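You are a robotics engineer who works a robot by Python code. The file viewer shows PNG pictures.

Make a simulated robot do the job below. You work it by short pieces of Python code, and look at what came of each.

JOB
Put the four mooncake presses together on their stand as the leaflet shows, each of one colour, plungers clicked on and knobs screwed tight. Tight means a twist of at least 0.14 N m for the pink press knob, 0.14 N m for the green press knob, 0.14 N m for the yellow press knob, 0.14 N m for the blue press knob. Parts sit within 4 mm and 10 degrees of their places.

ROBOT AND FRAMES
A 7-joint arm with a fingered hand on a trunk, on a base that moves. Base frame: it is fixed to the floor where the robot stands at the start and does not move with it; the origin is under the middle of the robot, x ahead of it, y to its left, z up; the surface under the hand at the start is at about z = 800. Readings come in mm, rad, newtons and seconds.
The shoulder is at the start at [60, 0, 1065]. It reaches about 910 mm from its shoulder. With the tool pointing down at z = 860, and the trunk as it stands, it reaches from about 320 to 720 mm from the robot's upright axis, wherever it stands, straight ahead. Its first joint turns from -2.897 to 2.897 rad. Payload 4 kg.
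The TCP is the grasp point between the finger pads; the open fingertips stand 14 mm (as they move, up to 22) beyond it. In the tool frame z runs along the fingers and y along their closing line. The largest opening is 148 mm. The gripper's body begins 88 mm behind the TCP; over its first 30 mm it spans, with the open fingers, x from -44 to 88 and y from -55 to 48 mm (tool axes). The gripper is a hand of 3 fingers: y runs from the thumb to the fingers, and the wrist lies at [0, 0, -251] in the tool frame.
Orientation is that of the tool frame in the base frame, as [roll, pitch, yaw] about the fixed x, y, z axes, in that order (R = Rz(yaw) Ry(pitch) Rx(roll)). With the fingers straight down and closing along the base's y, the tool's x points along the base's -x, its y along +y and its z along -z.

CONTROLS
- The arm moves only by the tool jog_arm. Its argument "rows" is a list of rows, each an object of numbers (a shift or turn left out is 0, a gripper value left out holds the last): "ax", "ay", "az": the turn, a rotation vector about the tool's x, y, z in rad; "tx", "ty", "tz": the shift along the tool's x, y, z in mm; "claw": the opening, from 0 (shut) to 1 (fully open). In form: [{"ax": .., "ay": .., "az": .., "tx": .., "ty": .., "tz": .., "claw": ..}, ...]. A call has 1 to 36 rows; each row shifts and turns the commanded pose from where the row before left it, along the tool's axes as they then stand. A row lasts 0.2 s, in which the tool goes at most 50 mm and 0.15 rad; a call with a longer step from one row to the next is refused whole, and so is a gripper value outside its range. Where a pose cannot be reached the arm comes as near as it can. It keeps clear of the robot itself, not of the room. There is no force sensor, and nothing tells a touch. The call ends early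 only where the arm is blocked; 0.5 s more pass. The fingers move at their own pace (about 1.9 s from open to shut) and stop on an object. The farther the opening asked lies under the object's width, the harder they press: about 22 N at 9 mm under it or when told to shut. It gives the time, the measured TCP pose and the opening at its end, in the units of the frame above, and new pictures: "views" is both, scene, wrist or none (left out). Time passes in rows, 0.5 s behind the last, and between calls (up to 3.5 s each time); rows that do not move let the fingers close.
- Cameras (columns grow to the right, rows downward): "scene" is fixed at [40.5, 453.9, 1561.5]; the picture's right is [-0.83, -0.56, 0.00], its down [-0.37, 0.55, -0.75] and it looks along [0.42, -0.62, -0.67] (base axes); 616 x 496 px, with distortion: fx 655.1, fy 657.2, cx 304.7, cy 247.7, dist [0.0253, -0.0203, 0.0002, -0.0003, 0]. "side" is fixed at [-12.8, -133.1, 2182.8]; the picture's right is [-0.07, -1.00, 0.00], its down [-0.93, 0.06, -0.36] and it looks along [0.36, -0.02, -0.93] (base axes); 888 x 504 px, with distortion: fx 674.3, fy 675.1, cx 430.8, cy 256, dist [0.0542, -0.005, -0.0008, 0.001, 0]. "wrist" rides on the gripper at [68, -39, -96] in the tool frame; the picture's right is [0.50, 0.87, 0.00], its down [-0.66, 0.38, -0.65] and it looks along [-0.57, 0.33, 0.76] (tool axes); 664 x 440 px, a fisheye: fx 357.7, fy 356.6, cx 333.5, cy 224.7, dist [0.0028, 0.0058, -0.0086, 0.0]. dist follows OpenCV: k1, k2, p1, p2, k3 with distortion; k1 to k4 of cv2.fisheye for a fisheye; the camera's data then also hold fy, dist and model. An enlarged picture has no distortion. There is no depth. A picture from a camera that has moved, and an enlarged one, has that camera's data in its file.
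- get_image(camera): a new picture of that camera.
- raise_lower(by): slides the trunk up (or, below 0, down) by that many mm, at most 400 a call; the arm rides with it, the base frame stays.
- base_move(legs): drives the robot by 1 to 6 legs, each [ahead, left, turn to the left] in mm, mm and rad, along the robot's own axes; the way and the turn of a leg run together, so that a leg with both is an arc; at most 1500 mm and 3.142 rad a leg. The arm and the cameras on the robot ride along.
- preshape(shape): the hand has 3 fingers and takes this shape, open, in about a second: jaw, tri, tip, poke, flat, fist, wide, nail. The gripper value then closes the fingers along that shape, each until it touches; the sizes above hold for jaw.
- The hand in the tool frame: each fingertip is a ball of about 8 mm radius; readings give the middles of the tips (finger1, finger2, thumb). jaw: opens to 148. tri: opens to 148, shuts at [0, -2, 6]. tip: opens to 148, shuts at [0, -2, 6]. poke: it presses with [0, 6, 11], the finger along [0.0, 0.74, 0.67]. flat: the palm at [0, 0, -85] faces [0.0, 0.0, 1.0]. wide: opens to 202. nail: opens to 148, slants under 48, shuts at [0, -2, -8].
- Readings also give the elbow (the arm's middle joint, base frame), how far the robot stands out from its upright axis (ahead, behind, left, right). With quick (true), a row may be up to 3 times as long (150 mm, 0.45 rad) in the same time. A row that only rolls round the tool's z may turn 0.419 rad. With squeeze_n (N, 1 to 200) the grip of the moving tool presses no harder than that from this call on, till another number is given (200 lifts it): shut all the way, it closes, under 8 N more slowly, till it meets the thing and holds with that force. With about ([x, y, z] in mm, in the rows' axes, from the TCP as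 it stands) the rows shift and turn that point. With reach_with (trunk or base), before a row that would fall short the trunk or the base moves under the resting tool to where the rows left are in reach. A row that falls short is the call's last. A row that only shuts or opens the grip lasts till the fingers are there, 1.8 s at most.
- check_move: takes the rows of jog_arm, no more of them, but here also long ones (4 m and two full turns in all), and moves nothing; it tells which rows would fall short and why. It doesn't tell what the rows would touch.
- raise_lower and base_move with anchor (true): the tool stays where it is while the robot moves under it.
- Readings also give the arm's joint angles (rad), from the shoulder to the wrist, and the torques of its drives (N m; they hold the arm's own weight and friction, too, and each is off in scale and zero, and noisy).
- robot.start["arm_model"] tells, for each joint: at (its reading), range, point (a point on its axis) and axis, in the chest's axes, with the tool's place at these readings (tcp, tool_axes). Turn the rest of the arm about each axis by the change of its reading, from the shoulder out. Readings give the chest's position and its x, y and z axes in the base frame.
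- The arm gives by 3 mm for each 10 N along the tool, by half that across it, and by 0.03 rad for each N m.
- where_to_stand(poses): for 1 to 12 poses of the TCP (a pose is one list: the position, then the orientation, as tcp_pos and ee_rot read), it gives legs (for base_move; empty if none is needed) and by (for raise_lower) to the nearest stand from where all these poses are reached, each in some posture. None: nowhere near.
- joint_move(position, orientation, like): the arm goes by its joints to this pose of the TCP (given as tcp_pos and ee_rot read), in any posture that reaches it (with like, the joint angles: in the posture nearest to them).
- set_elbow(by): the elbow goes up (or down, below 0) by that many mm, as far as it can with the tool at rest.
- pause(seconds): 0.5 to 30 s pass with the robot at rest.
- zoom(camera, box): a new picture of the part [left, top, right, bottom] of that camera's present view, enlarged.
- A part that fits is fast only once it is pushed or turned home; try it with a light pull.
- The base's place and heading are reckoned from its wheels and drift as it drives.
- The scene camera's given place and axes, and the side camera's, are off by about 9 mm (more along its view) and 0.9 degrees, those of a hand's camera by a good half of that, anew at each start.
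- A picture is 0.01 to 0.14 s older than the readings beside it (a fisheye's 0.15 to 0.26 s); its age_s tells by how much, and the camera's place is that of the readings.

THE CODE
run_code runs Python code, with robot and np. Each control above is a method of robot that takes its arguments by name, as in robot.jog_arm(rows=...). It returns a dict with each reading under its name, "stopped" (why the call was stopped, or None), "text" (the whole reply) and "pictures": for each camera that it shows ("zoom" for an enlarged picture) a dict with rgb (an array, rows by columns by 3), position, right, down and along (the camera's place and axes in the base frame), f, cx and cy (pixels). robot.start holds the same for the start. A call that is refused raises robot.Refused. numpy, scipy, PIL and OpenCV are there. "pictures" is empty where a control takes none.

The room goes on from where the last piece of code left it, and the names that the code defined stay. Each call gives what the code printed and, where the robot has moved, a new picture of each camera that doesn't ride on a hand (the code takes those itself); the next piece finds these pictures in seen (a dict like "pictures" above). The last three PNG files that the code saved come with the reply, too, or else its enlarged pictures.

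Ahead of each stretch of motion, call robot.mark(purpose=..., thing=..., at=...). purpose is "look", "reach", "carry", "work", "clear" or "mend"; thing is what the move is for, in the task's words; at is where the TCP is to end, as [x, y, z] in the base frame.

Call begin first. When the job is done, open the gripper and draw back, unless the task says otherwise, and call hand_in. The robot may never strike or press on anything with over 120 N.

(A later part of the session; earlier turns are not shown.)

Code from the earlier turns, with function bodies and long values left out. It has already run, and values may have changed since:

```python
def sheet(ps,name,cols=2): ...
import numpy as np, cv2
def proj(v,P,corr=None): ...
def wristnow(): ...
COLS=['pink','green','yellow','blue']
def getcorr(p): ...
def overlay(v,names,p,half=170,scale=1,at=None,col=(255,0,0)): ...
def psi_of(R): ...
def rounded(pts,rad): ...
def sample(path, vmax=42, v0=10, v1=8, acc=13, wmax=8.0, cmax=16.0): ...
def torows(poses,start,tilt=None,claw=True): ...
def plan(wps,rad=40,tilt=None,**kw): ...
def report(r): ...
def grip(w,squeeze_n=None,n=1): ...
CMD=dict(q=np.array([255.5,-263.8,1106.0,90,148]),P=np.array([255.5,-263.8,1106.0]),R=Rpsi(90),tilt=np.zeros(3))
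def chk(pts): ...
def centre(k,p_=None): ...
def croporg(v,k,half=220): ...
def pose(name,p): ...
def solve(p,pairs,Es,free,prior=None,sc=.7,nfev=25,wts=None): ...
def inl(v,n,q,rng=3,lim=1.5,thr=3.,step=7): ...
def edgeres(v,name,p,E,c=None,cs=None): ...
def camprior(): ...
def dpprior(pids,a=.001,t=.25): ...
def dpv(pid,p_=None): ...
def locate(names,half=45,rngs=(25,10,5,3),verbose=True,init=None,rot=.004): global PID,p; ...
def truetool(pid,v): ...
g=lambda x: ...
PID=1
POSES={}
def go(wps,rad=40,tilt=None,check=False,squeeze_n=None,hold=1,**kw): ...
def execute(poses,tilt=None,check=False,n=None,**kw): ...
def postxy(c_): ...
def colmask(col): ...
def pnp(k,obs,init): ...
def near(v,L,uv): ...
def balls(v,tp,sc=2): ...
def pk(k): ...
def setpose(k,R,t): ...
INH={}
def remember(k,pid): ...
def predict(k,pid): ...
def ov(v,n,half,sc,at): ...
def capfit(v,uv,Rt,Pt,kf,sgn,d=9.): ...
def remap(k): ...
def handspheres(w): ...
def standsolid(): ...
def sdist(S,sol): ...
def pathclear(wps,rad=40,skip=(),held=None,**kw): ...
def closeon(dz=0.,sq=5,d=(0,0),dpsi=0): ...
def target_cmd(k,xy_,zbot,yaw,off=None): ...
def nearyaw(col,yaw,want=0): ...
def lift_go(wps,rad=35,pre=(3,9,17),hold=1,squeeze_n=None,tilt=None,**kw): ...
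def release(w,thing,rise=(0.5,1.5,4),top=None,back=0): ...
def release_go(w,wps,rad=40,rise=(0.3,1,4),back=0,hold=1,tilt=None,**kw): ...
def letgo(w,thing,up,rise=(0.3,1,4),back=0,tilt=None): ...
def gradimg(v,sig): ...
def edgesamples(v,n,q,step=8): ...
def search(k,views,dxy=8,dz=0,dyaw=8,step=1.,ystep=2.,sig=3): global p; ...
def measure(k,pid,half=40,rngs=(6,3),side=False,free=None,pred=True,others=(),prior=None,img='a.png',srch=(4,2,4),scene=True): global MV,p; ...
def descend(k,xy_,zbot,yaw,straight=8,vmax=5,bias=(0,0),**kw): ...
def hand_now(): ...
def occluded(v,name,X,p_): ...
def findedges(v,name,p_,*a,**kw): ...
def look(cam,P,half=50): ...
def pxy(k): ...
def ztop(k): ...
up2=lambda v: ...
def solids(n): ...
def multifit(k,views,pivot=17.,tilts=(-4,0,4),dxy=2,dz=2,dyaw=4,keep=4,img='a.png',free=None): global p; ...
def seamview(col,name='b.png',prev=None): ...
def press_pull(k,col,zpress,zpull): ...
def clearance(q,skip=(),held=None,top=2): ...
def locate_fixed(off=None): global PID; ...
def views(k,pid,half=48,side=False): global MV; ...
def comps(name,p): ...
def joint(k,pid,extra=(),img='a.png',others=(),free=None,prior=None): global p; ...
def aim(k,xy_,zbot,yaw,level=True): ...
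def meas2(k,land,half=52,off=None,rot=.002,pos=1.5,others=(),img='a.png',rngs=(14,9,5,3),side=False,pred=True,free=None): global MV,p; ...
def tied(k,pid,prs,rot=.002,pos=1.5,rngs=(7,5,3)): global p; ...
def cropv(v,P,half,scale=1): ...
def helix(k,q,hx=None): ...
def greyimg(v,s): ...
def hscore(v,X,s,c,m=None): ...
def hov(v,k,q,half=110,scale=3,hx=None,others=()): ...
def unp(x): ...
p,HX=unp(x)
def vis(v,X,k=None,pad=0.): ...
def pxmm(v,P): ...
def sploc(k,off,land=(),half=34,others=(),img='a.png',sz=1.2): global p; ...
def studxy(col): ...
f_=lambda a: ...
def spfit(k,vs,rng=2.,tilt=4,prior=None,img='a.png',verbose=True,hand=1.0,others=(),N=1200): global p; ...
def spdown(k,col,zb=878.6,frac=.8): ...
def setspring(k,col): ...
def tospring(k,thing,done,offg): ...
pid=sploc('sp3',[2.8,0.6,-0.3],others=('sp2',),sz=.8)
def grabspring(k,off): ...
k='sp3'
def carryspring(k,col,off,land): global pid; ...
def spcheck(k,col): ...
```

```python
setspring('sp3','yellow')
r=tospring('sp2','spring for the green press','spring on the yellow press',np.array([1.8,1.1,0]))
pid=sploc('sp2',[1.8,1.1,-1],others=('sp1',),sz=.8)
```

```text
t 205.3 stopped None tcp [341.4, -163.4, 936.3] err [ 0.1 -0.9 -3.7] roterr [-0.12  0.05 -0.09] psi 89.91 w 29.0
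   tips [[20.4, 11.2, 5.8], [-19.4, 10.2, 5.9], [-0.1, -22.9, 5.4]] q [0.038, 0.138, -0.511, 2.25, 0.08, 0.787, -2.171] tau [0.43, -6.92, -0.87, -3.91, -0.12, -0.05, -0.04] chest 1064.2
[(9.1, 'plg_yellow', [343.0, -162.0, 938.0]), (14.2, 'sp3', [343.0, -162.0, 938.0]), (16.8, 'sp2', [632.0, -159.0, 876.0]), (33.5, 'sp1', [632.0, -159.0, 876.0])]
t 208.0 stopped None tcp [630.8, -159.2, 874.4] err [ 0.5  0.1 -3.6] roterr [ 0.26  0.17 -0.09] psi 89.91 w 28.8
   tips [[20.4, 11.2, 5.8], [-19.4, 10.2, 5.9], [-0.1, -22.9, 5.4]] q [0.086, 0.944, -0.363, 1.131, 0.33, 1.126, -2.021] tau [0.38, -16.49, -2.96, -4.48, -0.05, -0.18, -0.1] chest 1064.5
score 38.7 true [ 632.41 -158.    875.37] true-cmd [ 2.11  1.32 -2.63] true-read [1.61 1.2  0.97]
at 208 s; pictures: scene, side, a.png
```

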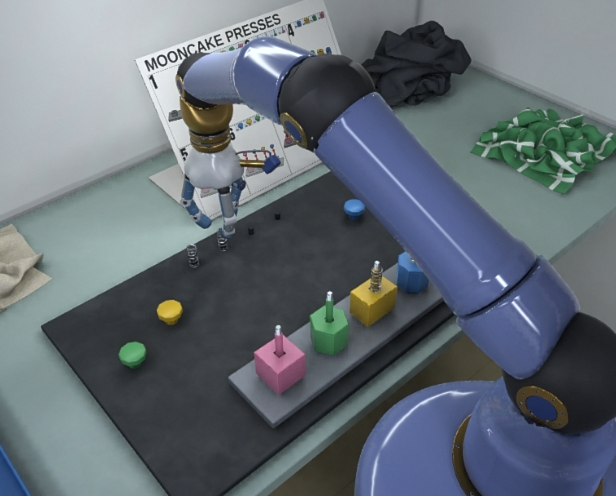

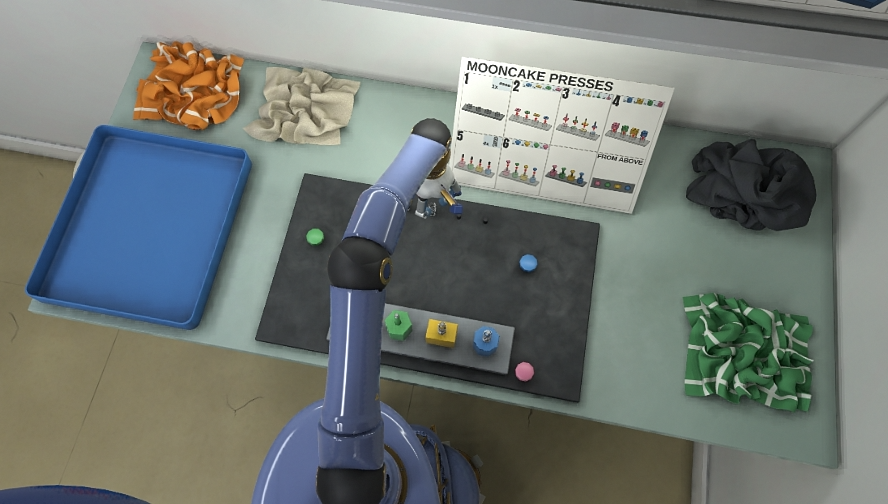

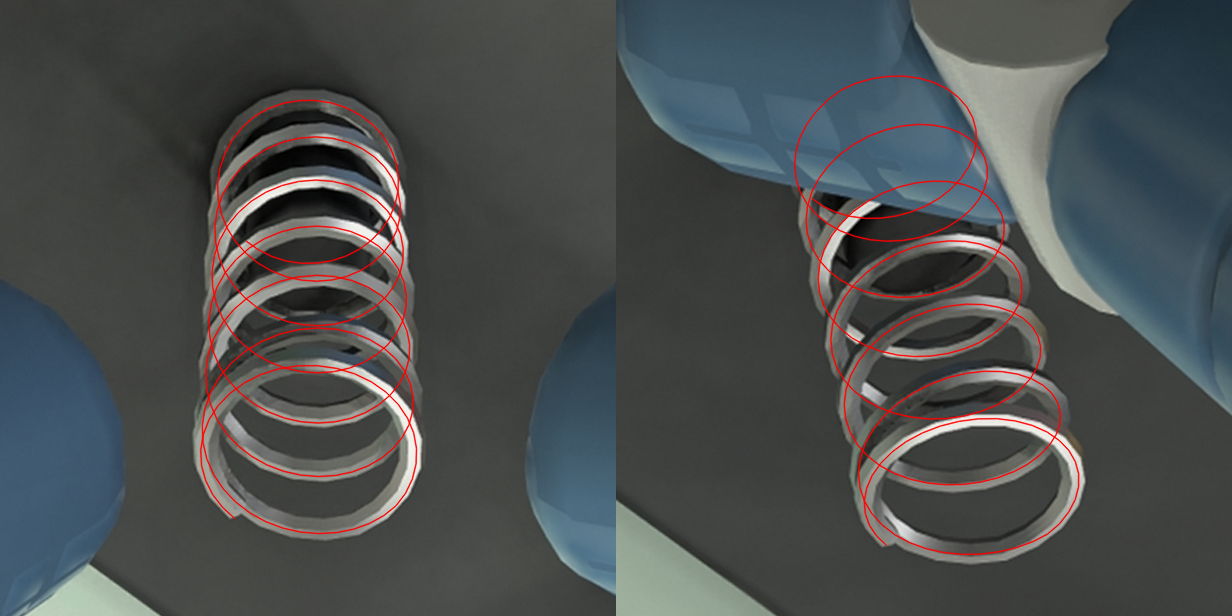

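```python
k='sp2'; grabspring(k,[1.8,1.8,-2.0])
```

```text
t 209.0 stopped None tcp [630.4, -159.9, 846.5] err [ 0.1  0.1 -1.9] roterr [ 0.26  0.17 -0.09] psi 89.91 w 28.8
   tips [[20.4, 11.2, 5.8], [-19.4, 10.2, 5.9], [-0.1, -22.9, 5.4]] q [0.094, 0.983, -0.347, 1.147, 0.333, 1.07, -2.026] tau [0.71, -16.66, -2.82, -4.61, -0.02, -0.18, -0.11] chest 1064.5
t 210.4 stopped None tcp [630.4, -159.9, 846.7] err [ 0.1  0.1 -1.7] roterr [ 0.26  0.17 -0.09] psi 89.91 w 11.0
   tips [[12.2, 6.3, 5.9], [-11.6, 6.7, 6.0], [0.0, -14.4, 6.0]] q [0.093, 0.983, -0.347, 1.147, 0.333, 1.07, -2.026] tau [0.61, -16.37, -2.89, -4.53, -0.05, -0.12, -0.08] chest 1064.5
[(29.5, [-1.1, 0.0, 1.1, 1.7, -2.2, -0.2, -0.7, -0.8, 0.2]), (29.5, [-1.1, 0.0, 1.1, 1.7, -2.2, -0.2, -0.7, -0.8, 0.2])]
sp2 [631.14, -158.41, 1.27, 1.68, -2.18, -14.7] bottom 815.02 true-cmd [ 1.1   0.96 -1.83]
in hand [ 0.15  0.53 31.56]
at 210 s; pictures: scene, side, a.png
```

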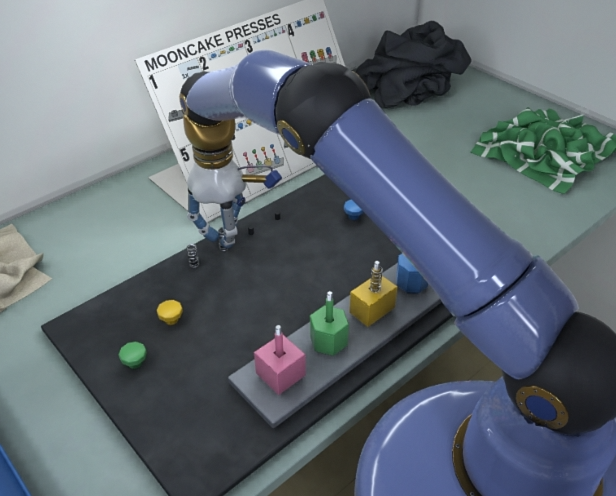

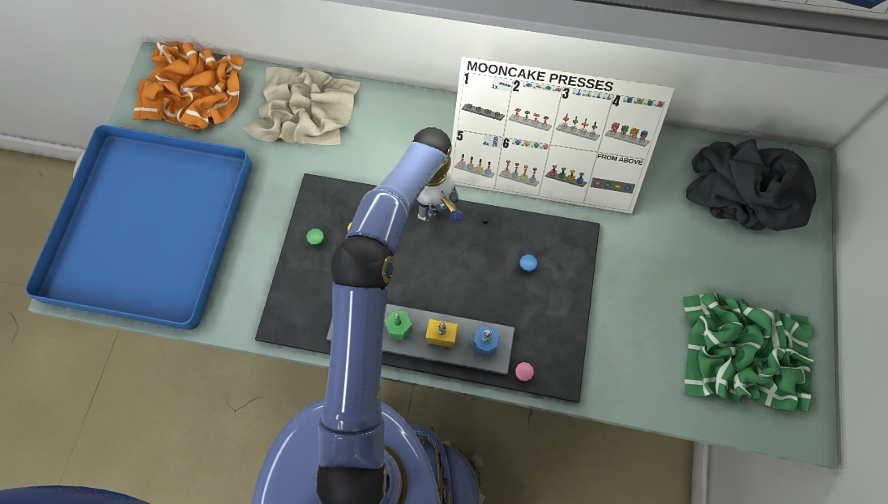

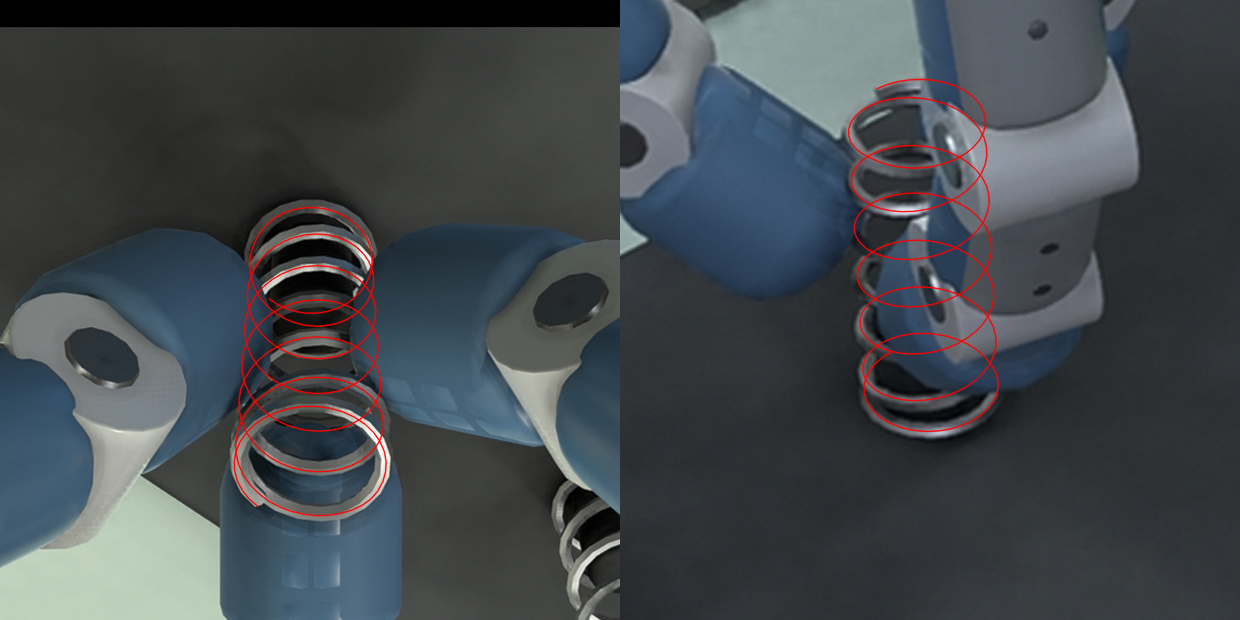

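```python
INH[k]=(INH[k][0],INH[k][1]+[-.2,.6,0])
carryspring(k,'green',[0.6,0.8,-1.4],['body_green','body_pink'])
```

```text
t 213.7 stopped None tcp [362.9, -76.0, 967.6] err [-0.8 -0.3 -0.9] roterr [ 0.26  0.17 -0.09] psi 89.91 w 12.1
   tips [[11.1, 7.6, 6.9], [-11.6, 6.7, 6.0], [0.0, -14.4, 6.0]] q [-0.209, 0.023, -0.466, 2.255, 0.019, 0.869, -1.836] tau [0.96, -5.37, -0.37, -4.63, -0.01, -0.03, -0.12] chest 1064.8
[('body_green', 'wrist', 260, 206, 0.61), ('body_pink', 'wrist', 133, 103, 0.51)]
pid 86 true [363.9  -76.39 969.67] true-read [ 1.   -0.39  2.07] true-cmd [ 0.2  -0.74  1.21] rot true-cmd [0.7  0.06 0.2 ]
[(30.4, [0.4, 0.4, -0.5, -0.0, 1.0, -1.5, -1.1, 0.0, -0.7]), (30.4, [0.4, 0.4, -0.5, -0.0, 1.0, -1.5, -1.1, 0.0, -0.7])]
sp2 [362.86, -74.43, 123.16, 2.12, -1.34, -15.92] bottom 936.91 true-cmd [-0.87 -0.7   0.53]
in hand [-0.08  1.54 32.11]
[364.3458242  -73.72204244]
at 214 s; pictures: scene, side, a.png
```

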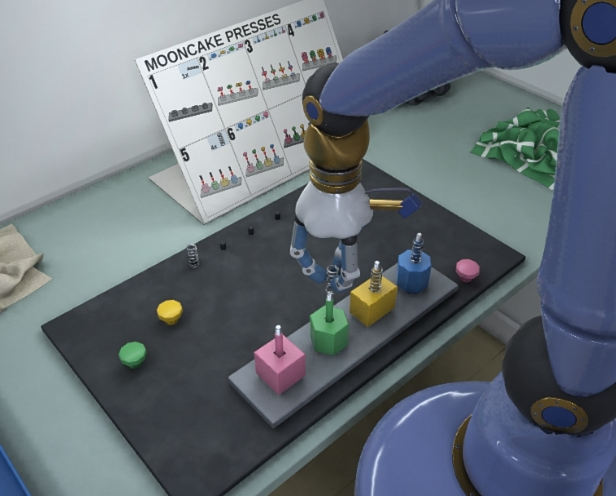

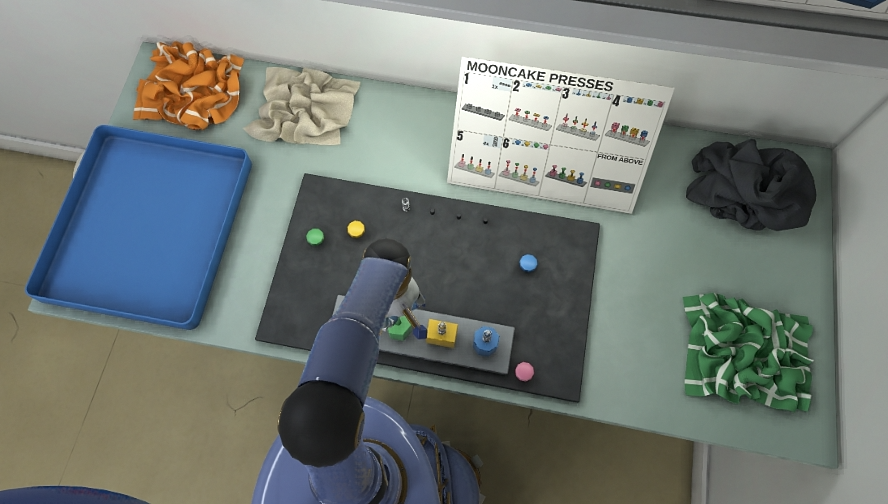

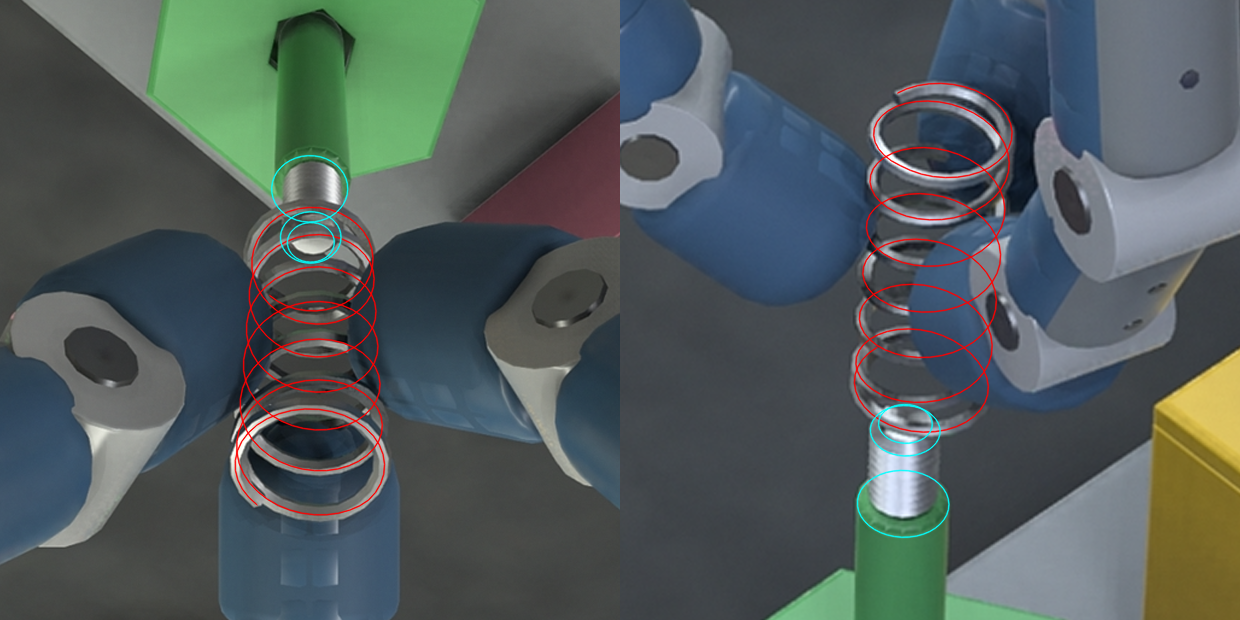

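```python
p[k+'.x']+=.25; p[k+'.dz']-=.5
r=spdown(k,'green',frac=.6); spcheck(k,'green')
```

```text
[  1.69   1.43 -57.77   0.     0.  ] [-1.27  0.8   0.  ]
t 216.4 stopped None tcp [365.3, -75.4, 910.3] err [-0.1 -1.2 -0.4] roterr [ 0.09  0.   -0.14] psi 89.86 w 12.1
   tips [[11.2, 6.2, 6.2], [-11.6, 6.7, 6.0], [0.0, -14.4, 6.0]] q [-0.188, 0.166, -0.44, 2.32, 0.077, 0.681, -1.874] tau [0.61, -7.06, -0.75, -3.62, -0.14, -0.05, -0.06] chest 1064.8
[(27.3, [-0.2, -0.3, 0.2, -0.0, 0.2, 2.2, 0.2, 0.0, 0.0]), (27.3, [-0.2, -0.3, 0.3, -0.0, 0.2, 1.0, 0.2, 0.1, 0.1])]
sp2 [364.01, -74.31, 65.62, 0.22, -0.38, -14.03] bottom 879.37 true-cmd [-0.71 -0.69  0.58]
in hand [ 0.23  1.24 31.88]
at 216 s; pictures: scene, side, a.png
```

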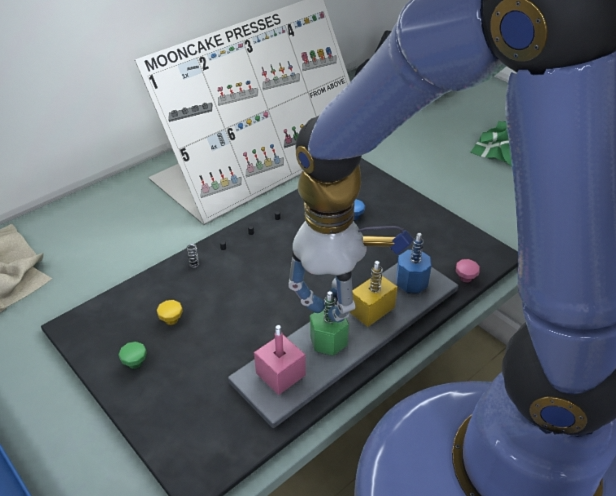

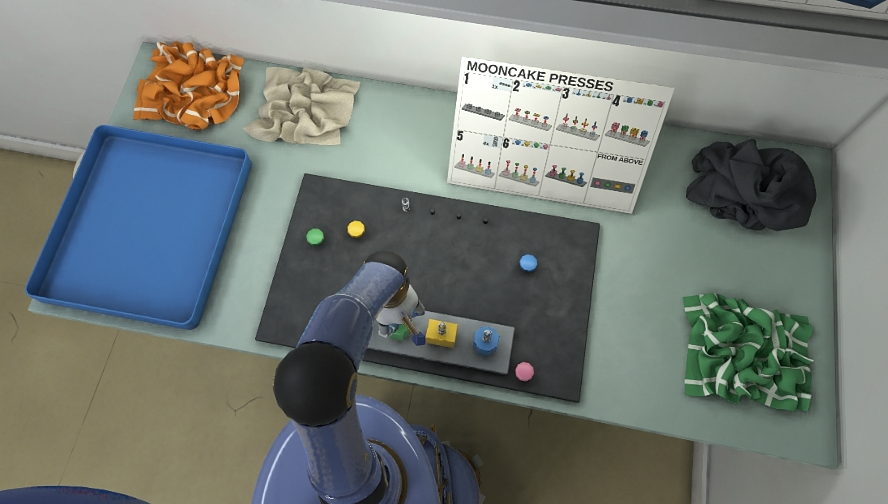

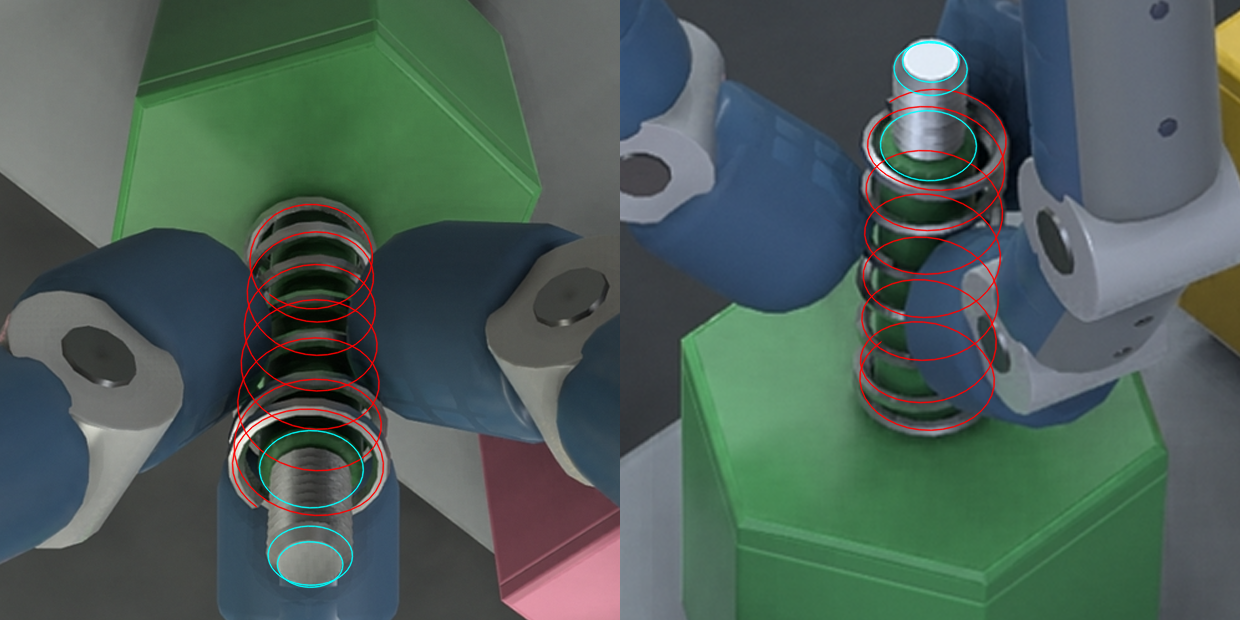

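```python
setspring('sp2','green')
r=tospring('sp1','spring for the pink press','spring on the green press',np.array([1.8,1.2,0]))
pid=sploc('sp1',[1.8,1.2,-1.3],sz=.8)
```

```text
t 218.7 stopped None tcp [366.0, -75.2, 937.9] err [ 0.6 -1.  -2.1] roterr [ 0.09  0.   -0.08] psi 89.92 w 29.8
   tips [[18.9, 11.8, 6.0], [-20.0, 12.7, 5.4], [0.4, -23.2, 6.5]] q [-0.202, 0.096, -0.443, 2.288, 0.026, 0.775, -1.827] tau [0.97, -6.21, -0.37, -4.25, 0.02, -0.03, -0.13] chest 1064.8
[(8.0, 'plg_green', [368.0, -73.0, 938.0]), (13.6, 'sp2', [368.0, -73.0, 938.0]), (16.8, 'sp1', [648.0, -100.0, 876.0]), (42.0, 'plg_yellow', [368.0, -73.0, 938.0])]
t 221.3 stopped None tcp [644.8, -101.6, 875.7] err [-0.5 -0.4 -2.3] roterr [-0.15  0.11 -0.03] psi 89.97 w 29.8
   tips [[18.9, 11.8, 6.0], [-20.0, 12.7, 5.4], [0.4, -23.2, 6.5]] q [-0.007, 0.942, -0.344, 1.122, 0.305, 1.126, -1.906] tau [0.68, -16.48, -2.8, -4.53, 0.0, -0.17, -0.11] chest 1064.8
score 27.9 true [ 646.44 -100.32  877.06] true-cmd [ 1.11  0.89 -0.94] true-read [1.64 1.28 1.36]
at 221 s; pictures: scene, side, a.png
```

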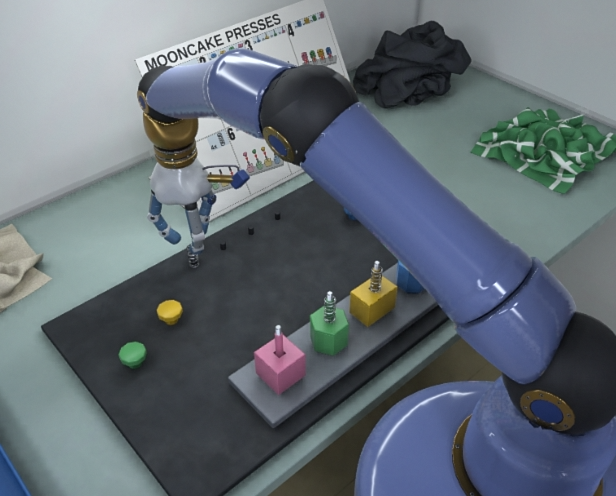

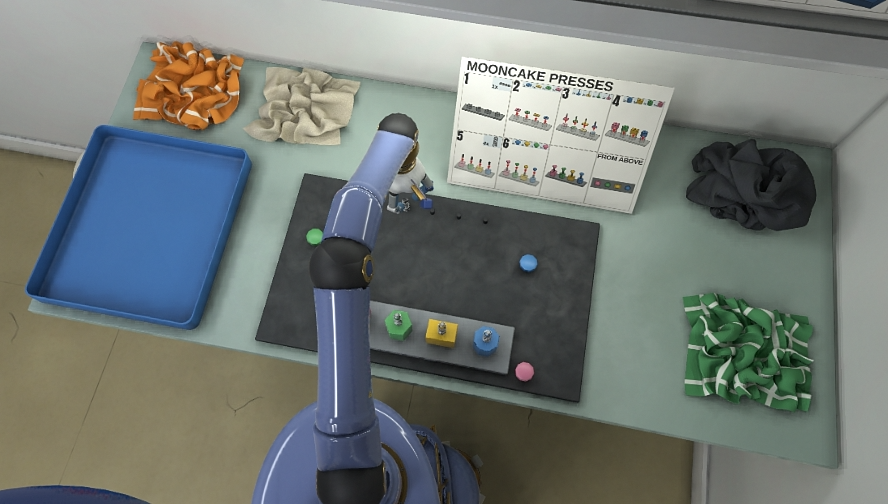

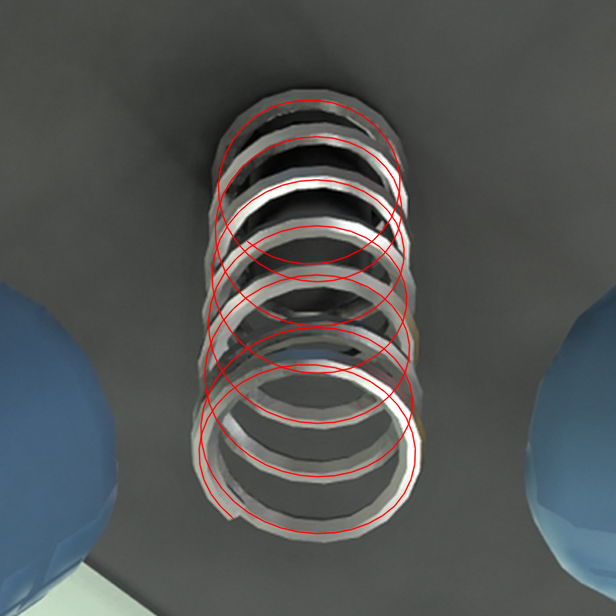

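```python
k='sp1'; grabspring(k,[0.9,1.0,-1.3])
```

```text
t 222.4 stopped None tcp [646.9, -101.4, 847.9] err [ 0.7 -0.4  0.2] roterr [-0.15  0.06 -0.03] psi 89.97 w 29.8
   tips [[18.9, 11.8, 6.0], [-20.0, 12.7, 5.4], [0.4, -23.2, 6.5]] q [0.0, 0.986, -0.33, 1.129, 0.309, 1.072, -1.908] tau [0.64, -16.84, -2.62, -4.5, 0.0, -0.16, -0.12] chest 1064.8
t 223.9 stopped None tcp [647.0, -101.5, 845.7] err [ 0.8 -0.5 -2. ] roterr [-0.15  0.06 -0.03] psi 89.97 w 12.3
   tips [[13.2, 6.8, 6.2], [-10.6, 6.2, 5.7], [0.2, -12.6, 6.4]] q [0.0, 0.986, -0.328, 1.131, 0.311, 1.07, -1.908] tau [0.59, -16.54, -2.78, -4.58, -0.03, -0.12, -0.08] chest 1064.8
[(29.2, [-1.9, 0.9, -0.0, 0.2, -0.2, 0.2, 0.5, -0.3, 0.7]), (29.2, [-1.8, 0.9, -0.1, 0.2, -0.2, 0.2, 0.5, -0.3, 0.7])]
sp1 [645.84, -99.27, 0.65, 0.23, -0.22, -14.28] bottom 814.4 true-cmd [ 1.38  0.72 -0.62]
in hand [ 1.71  1.12 32.69]
at 224 s; pictures: scene, side, a.png
```

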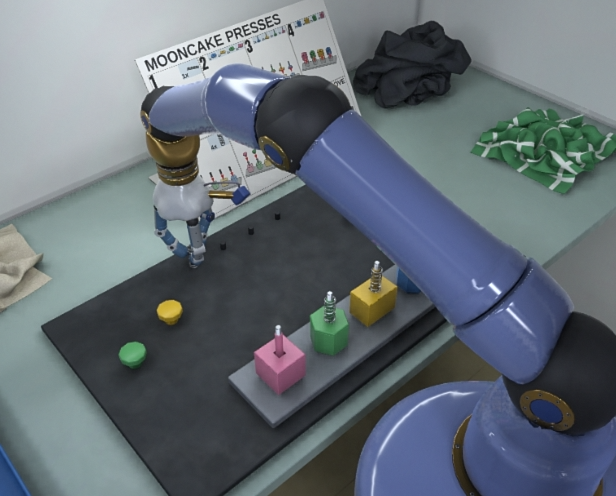

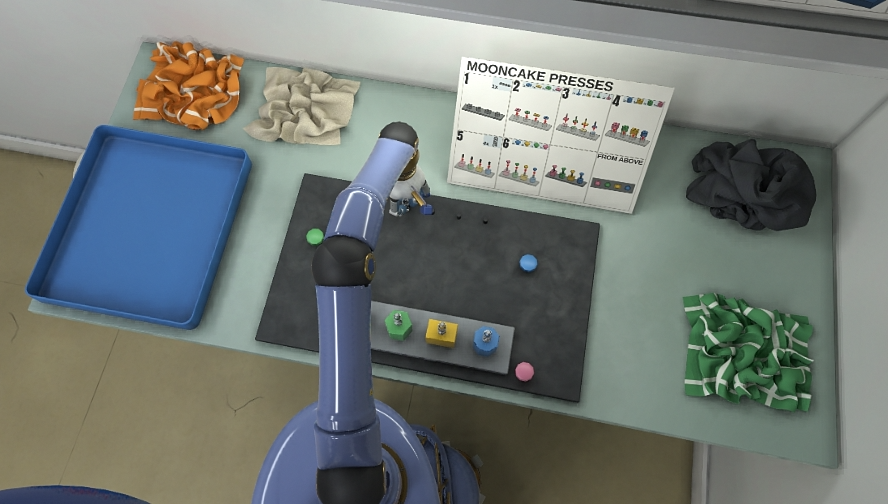

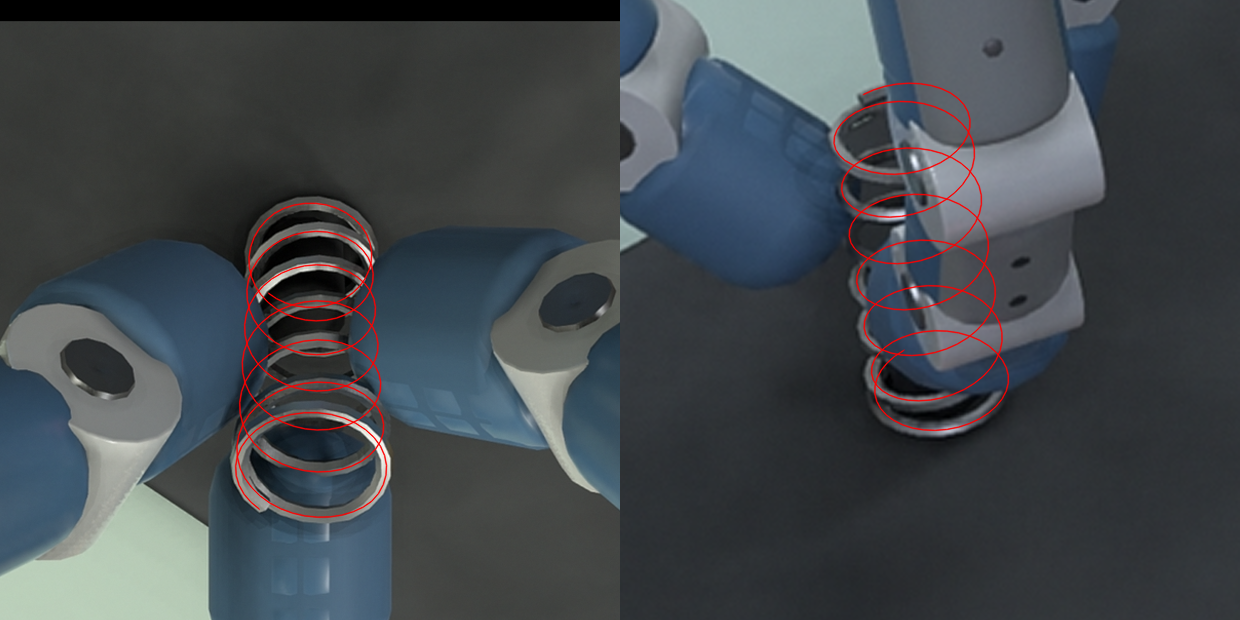

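```python
INH[k]=(INH[k][0],INH[k][1]+[-.4,.3,0])
carryspring(k,'pink',[0.0,0.2,-0.8],['body_pink','kn_green'])
```

```text
t 227.2 stopped None tcp [389.4, 13.5, 967.9] err [ 1.3  1.1 -1.1] roterr [-0.03  0.11 -0.03] psi 89.97 w 12.8
   tips [[13.1, 7.2, 5.0], [-11.1, 6.1, 4.7], [-0.1, -12.4, 5.1]] q [-0.384, 0.065, -0.358, 2.203, 0.028, 0.88, -1.56] tau [1.01, -6.53, -0.21, -4.16, 0.03, -0.03, -0.12] chest 1063.9
[('body_pink', 'wrist', 303, 277, 0.17), ('kn_green', 'wrist', 29, 28, 0.48)]
pid 90 true [388.13  14.17 970.43] true-read [-1.27  0.67  2.53] true-cmd [0.07 1.74 1.45] rot true-cmd [-0.17  0.02 -0.33]
[(26.2, [-0.7, -0.1, 1.0, 0.2, -1.2, 2.7, -0.3, -0.3, 0.0]), (26.2, [-0.7, -0.1, 1.0, 0.2, -1.2, 2.7, -0.3, -0.3, 0.0])]
sp1 [386.26, 15.11, 125.0, 0.46, -1.54, -11.8] bottom 938.75 true-cmd [-0.25  1.4   1.47]
in hand [ 1.55  1.37 31.7 ]
[386.7497298   14.05120567]
at 227 s; pictures: scene, side, a.png
```

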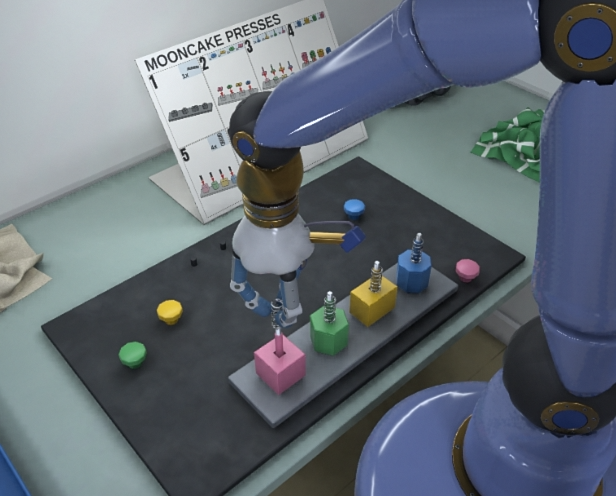

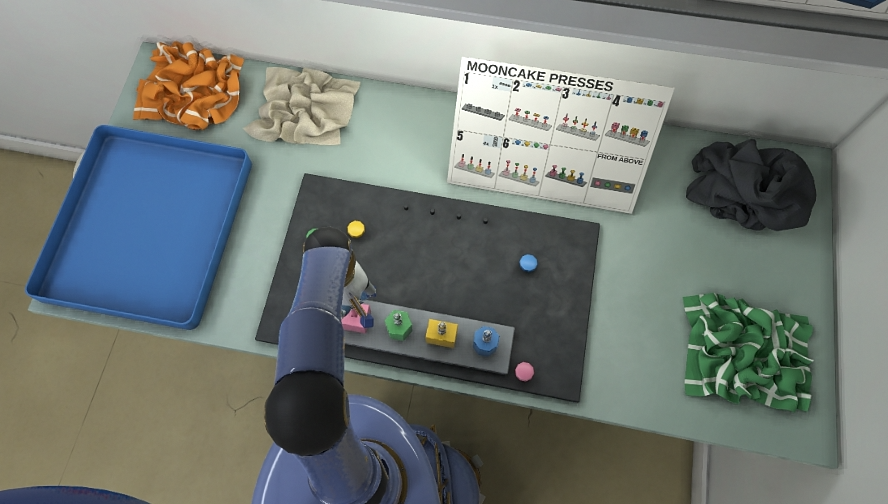

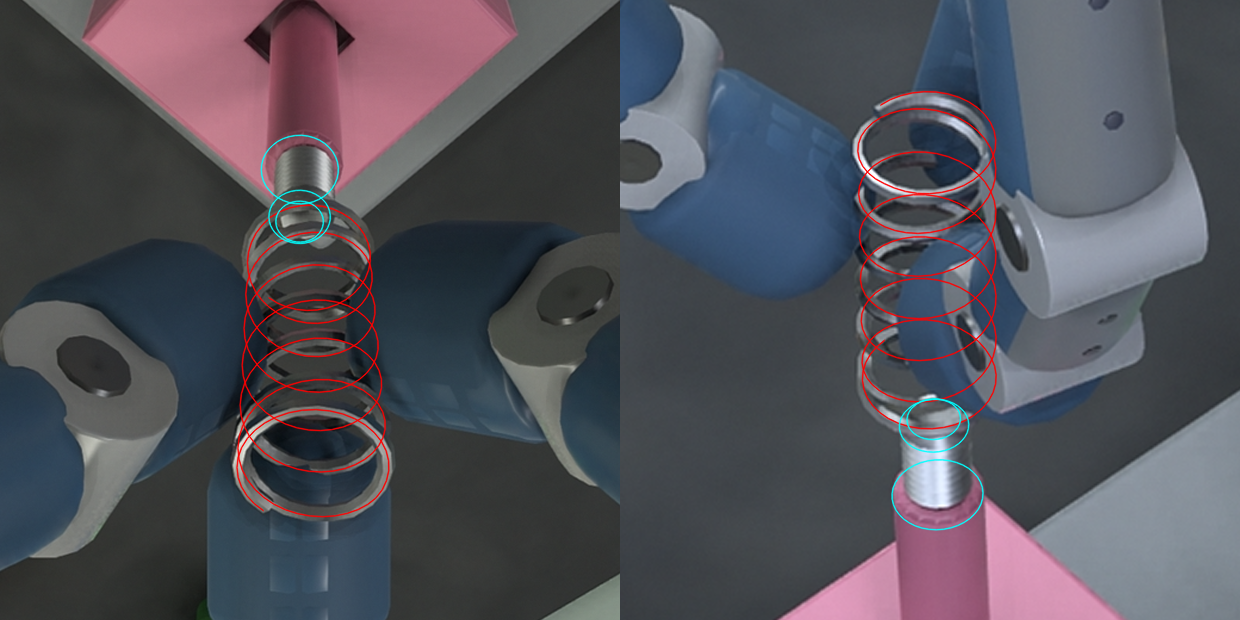

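```python
p[k+'.x']=386.75+.4; p[k+'.y']=14.05+.9; p[k+'.dz']=937.2-p['zmat']
r=spdown(k,'pink',frac=.4); spcheck(k,'pink')
```

```text
[-4.000e-02 -7.900e-01 -5.861e+01  0.000e+00  0.000e+00] [-0.18  0.61  0.  ]
t 229.9 stopped None tcp [388.4, 10.8, 911.0] err [ 0.4 -0.8  0.6] roterr [-0.08 -0.21 -0.03] psi 89.97 w 12.7
   tips [[13.1, 7.2, 5.0], [-11.6, 5.9, 5.7], [-0.1, -12.4, 5.1]] q [-0.407, 0.204, -0.4, 2.272, 0.117, 0.695, -1.644] tau [0.37, -7.06, -0.78, -3.15, -0.09, -0.08, -0.05] chest 1064.6
[(22.3, [-0.3, -0.1, 0.4, -0.1, 1.6, 0.6, 0.1, -0.1, 0.2]), (22.3, [-0.3, -0.1, 0.4, -0.1, 1.6, 0.5, 0.1, -0.1, 0.2])]
sp1 [385.14, 14.02, 66.98, 0.24, 0.57, -10.9] bottom 880.73 true-cmd [-0.15  1.28  1.63]
in hand [ 2.43  1.27 31.3 ]
at 230 s; pictures: scene, side, a.png
```

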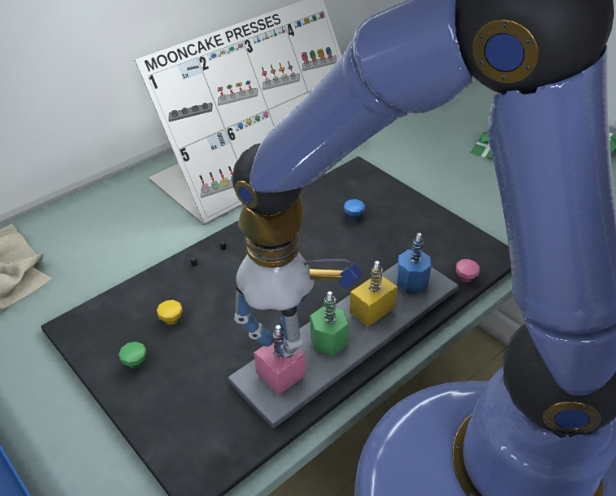

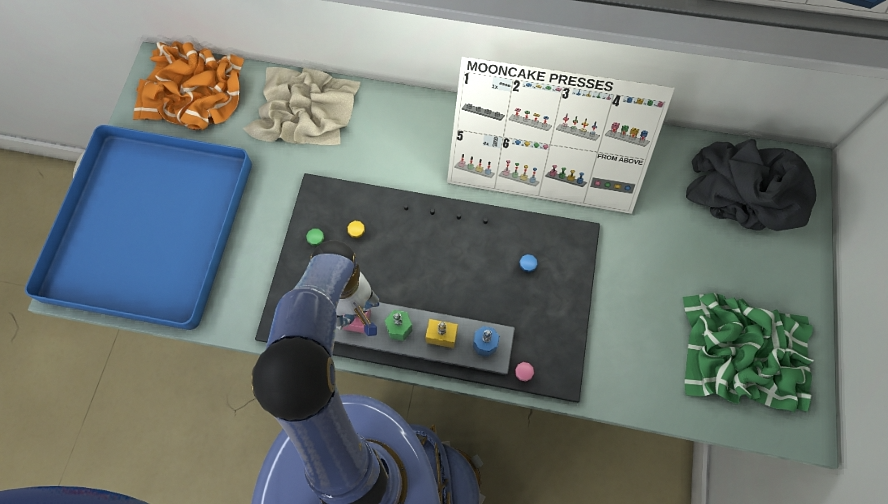

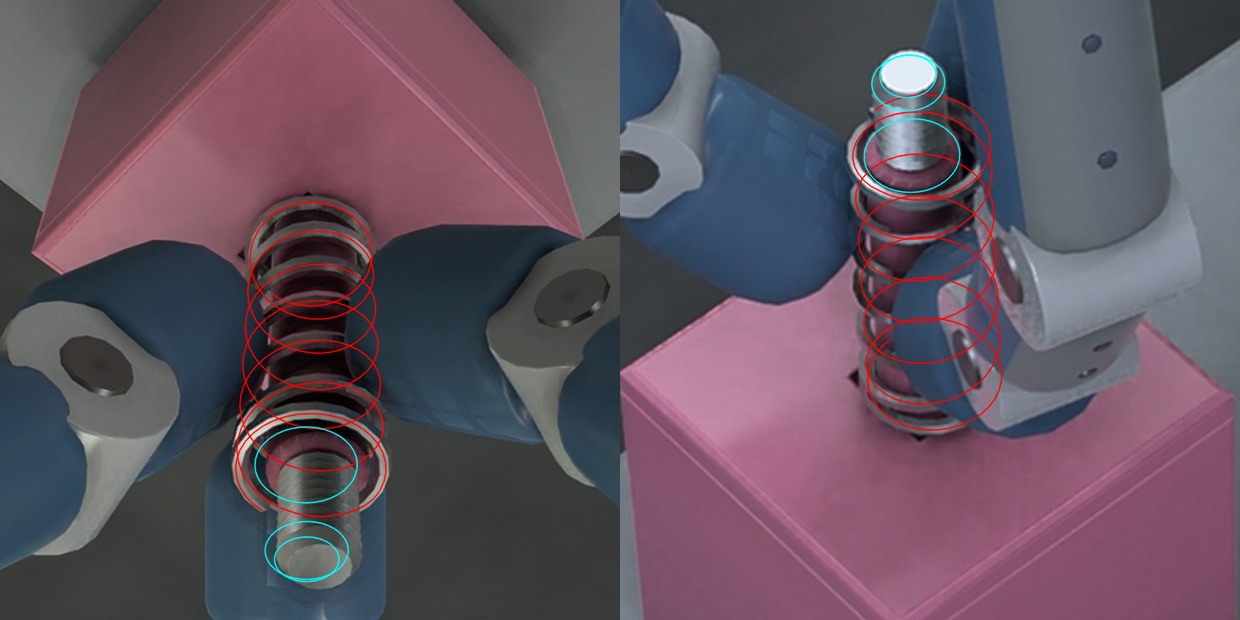

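```python
setspring('sp1','pink')
k='kn_green'; gx,gy=pxy(k); c0=CMD['q'].copy(); OFF=np.array([1.6,2.0,-1.0])
letgo(30,'spring on the pink press',940)
wp=[(c0[0],c0[1],965),(gx-OFF[0],gy-OFF[1],930,113.7,50),(gx-OFF[0],gy-OFF[1],868)]
print(pathclear(wp,26))
robot.mark(purpose='reach',thing='green press knob',at=[gx,gy,837])
r=go(wp,rad=26,v0=20,tilt=(0,0,0))
pid=locate([k],half=34,rot=.0015,init=[1.5,1.5,0])
sheet([wristnow(),overlay(POSES[pid]['prs'][0][0],[k],p,220)],'w.png',2)
ims=[]
for i,col in ((1,'pink'),(2,'green'),(3,'yellow'),(4,'blue')):
    v=look('scene',centre('sp%d'%i),40); ims.append(hov(v,'sp%d'%i,p,170,1.4))
sheet(ims,'a.png',4)
```

```text
t 232.4 stopped None tcp [388.8, 12.4, 938.4] err [ 0.8  0.8 -1.6] roterr [-0.08 -0.21 -0.03] psi 89.97 w 30.3
   tips [[20.4, 11.3, 6.5], [-20.1, 11.0, 6.5], [0.0, -22.8, 5.9]] q [-0.422, 0.134, -0.405, 2.241, 0.068, 0.787, -1.597] tau [1.05, -6.74, -0.59, -4.31, 0.05, -0.05, -0.12] chest 1064.5
[(8.1, 'plg_pink', [390.0, 14.0, 939.0]), (13.9, 'sp1', [390.0, 14.0, 939.0]), (19.1, 'kn_green', [581.0, 102.0, 867.0]), (35.1, 'kn_yellow', [581.0, 102.0, 867.0])]
t 234.8 stopped None tcp [580.0, 100.8, 866.6] err [ 0.3  1.1 -1.4] roterr [ 0.13  0.5  -0.41] psi 113.29 w 49.8
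   tips [[28.2, 15.8, 6.1], [-27.4, 16.2, 6.5], [0.4, -32.1, 5.6]] q [-0.342, 0.754, -0.232, 1.496, 0.202, 0.923, -1.932] tau [0.52, -14.78, -1.99, -4.24, -0.06, -0.18, -0.07] chest 1064.3
[('kn_green', 'wrist', 209, 200, 0.28)]
pid 92 true [580.72 102.02 865.6 ] true-read [ 0.72  1.22 -1.  ] true-cmd [ 1.01  2.31 -2.4 ] rot true-cmd [-0.03  0.52 -0.25]
at 235 s; pictures: scene, side, w.png, a.png
```

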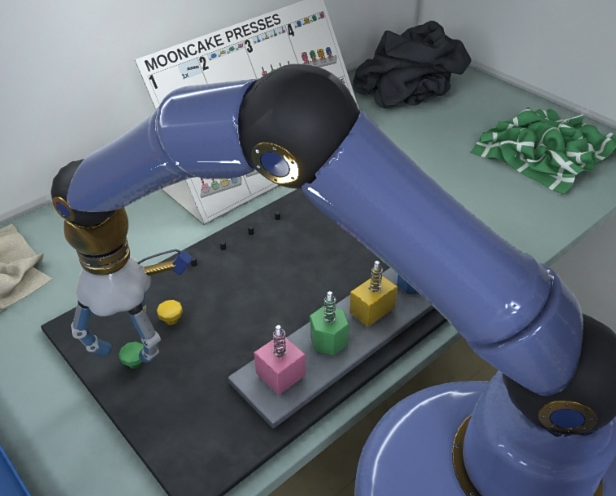

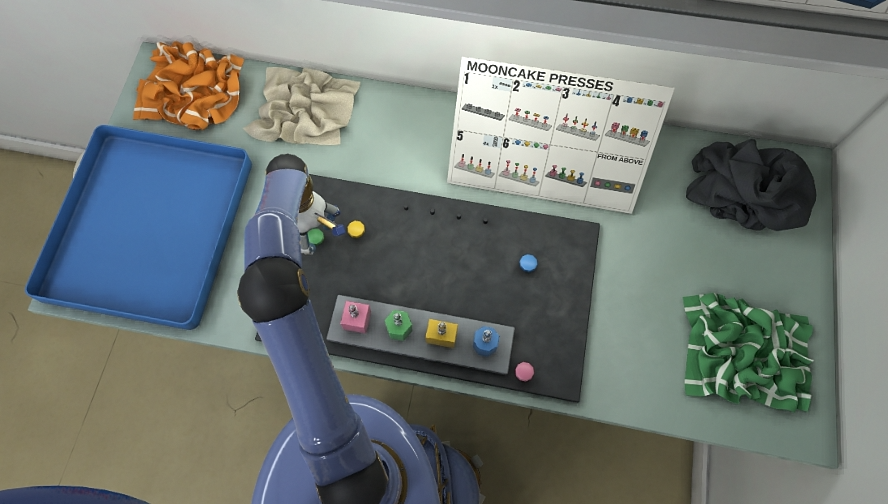

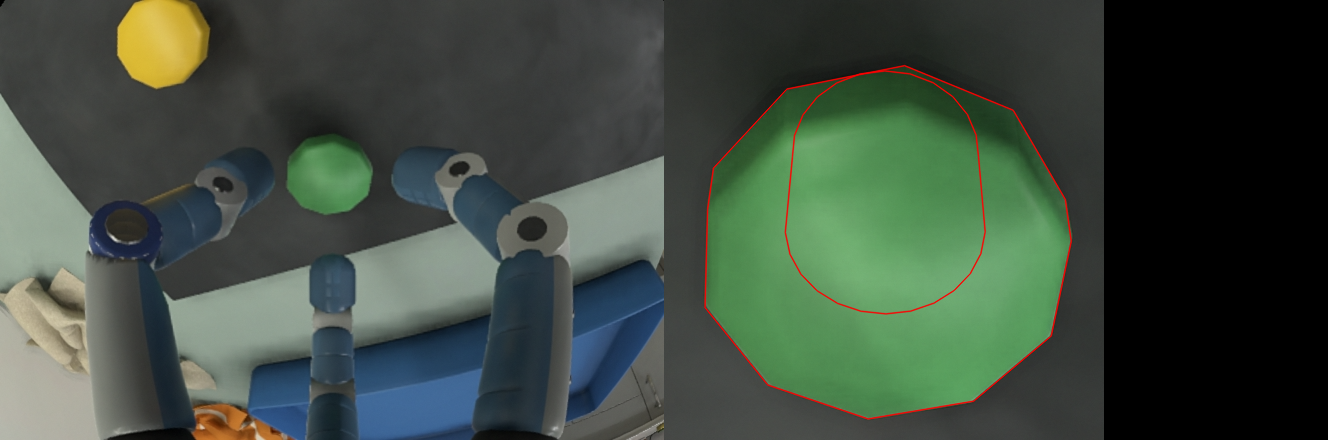

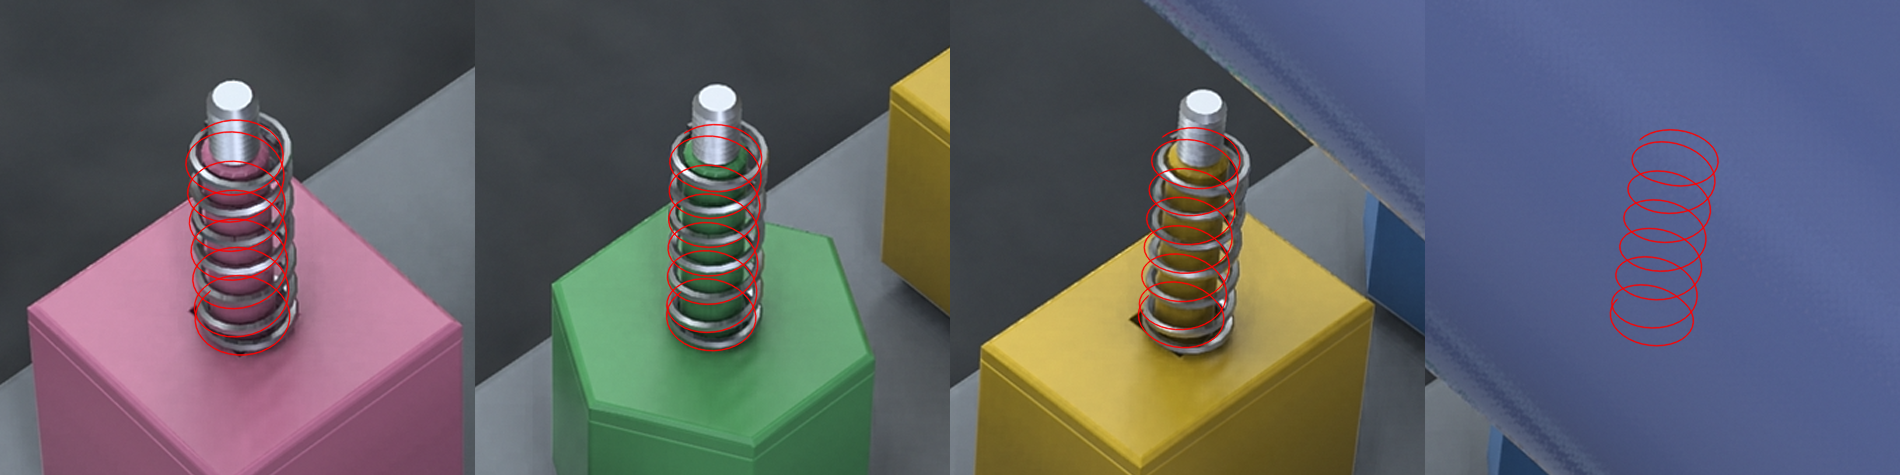

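```python
pid=locate([k,'kn_yellow'],half=34,rot=.0015,init=[1.0,1.5,-0.5])
ims=[]; SVs={}
for col in COLS:
    P=np.r_[studxy(col),930.6]
    for cam in ('scene','side'):
        v=look(cam,P,26); SVs[col,cam]=v; pm=pxmm(v,P); hf=int(pm*10); im,M=cropv(v,P,hf,200/hf); a=np.linspace(0,2*np.pi,40)
        for rr,h in ((2.8,930.65),(3.95,929.5)):
            U=proj(v,np.c_[P[0]+rr*np.cos(a),P[1]+rr*np.sin(a),a*0+h],getcorr(p))@M[:,:2].T+M[:,2]; cv2.polylines(im,[np.round(U*16).astype(np.int32)],False,(255,0,0),1,cv2.LINE_AA,4)
        ims.append(im)
sheet(ims[0::2]+ims[1::2],'a.png',4); print(COLS)
```

```text
[('kn_green', 'wrist', 210, 196, 0.25), ('kn_yellow', 'wrist', 209, 178, 0.34)]
pid 93 true [580.67 102.18 865.52] true-read [ 0.67  1.38 -1.08] true-cmd [ 0.96  2.47 -2.48] rot true-cmd [-0.19  0.42 -0.33]
['pink', 'green', 'yellow', 'blue']
at 235 s; pictures: a.png
```

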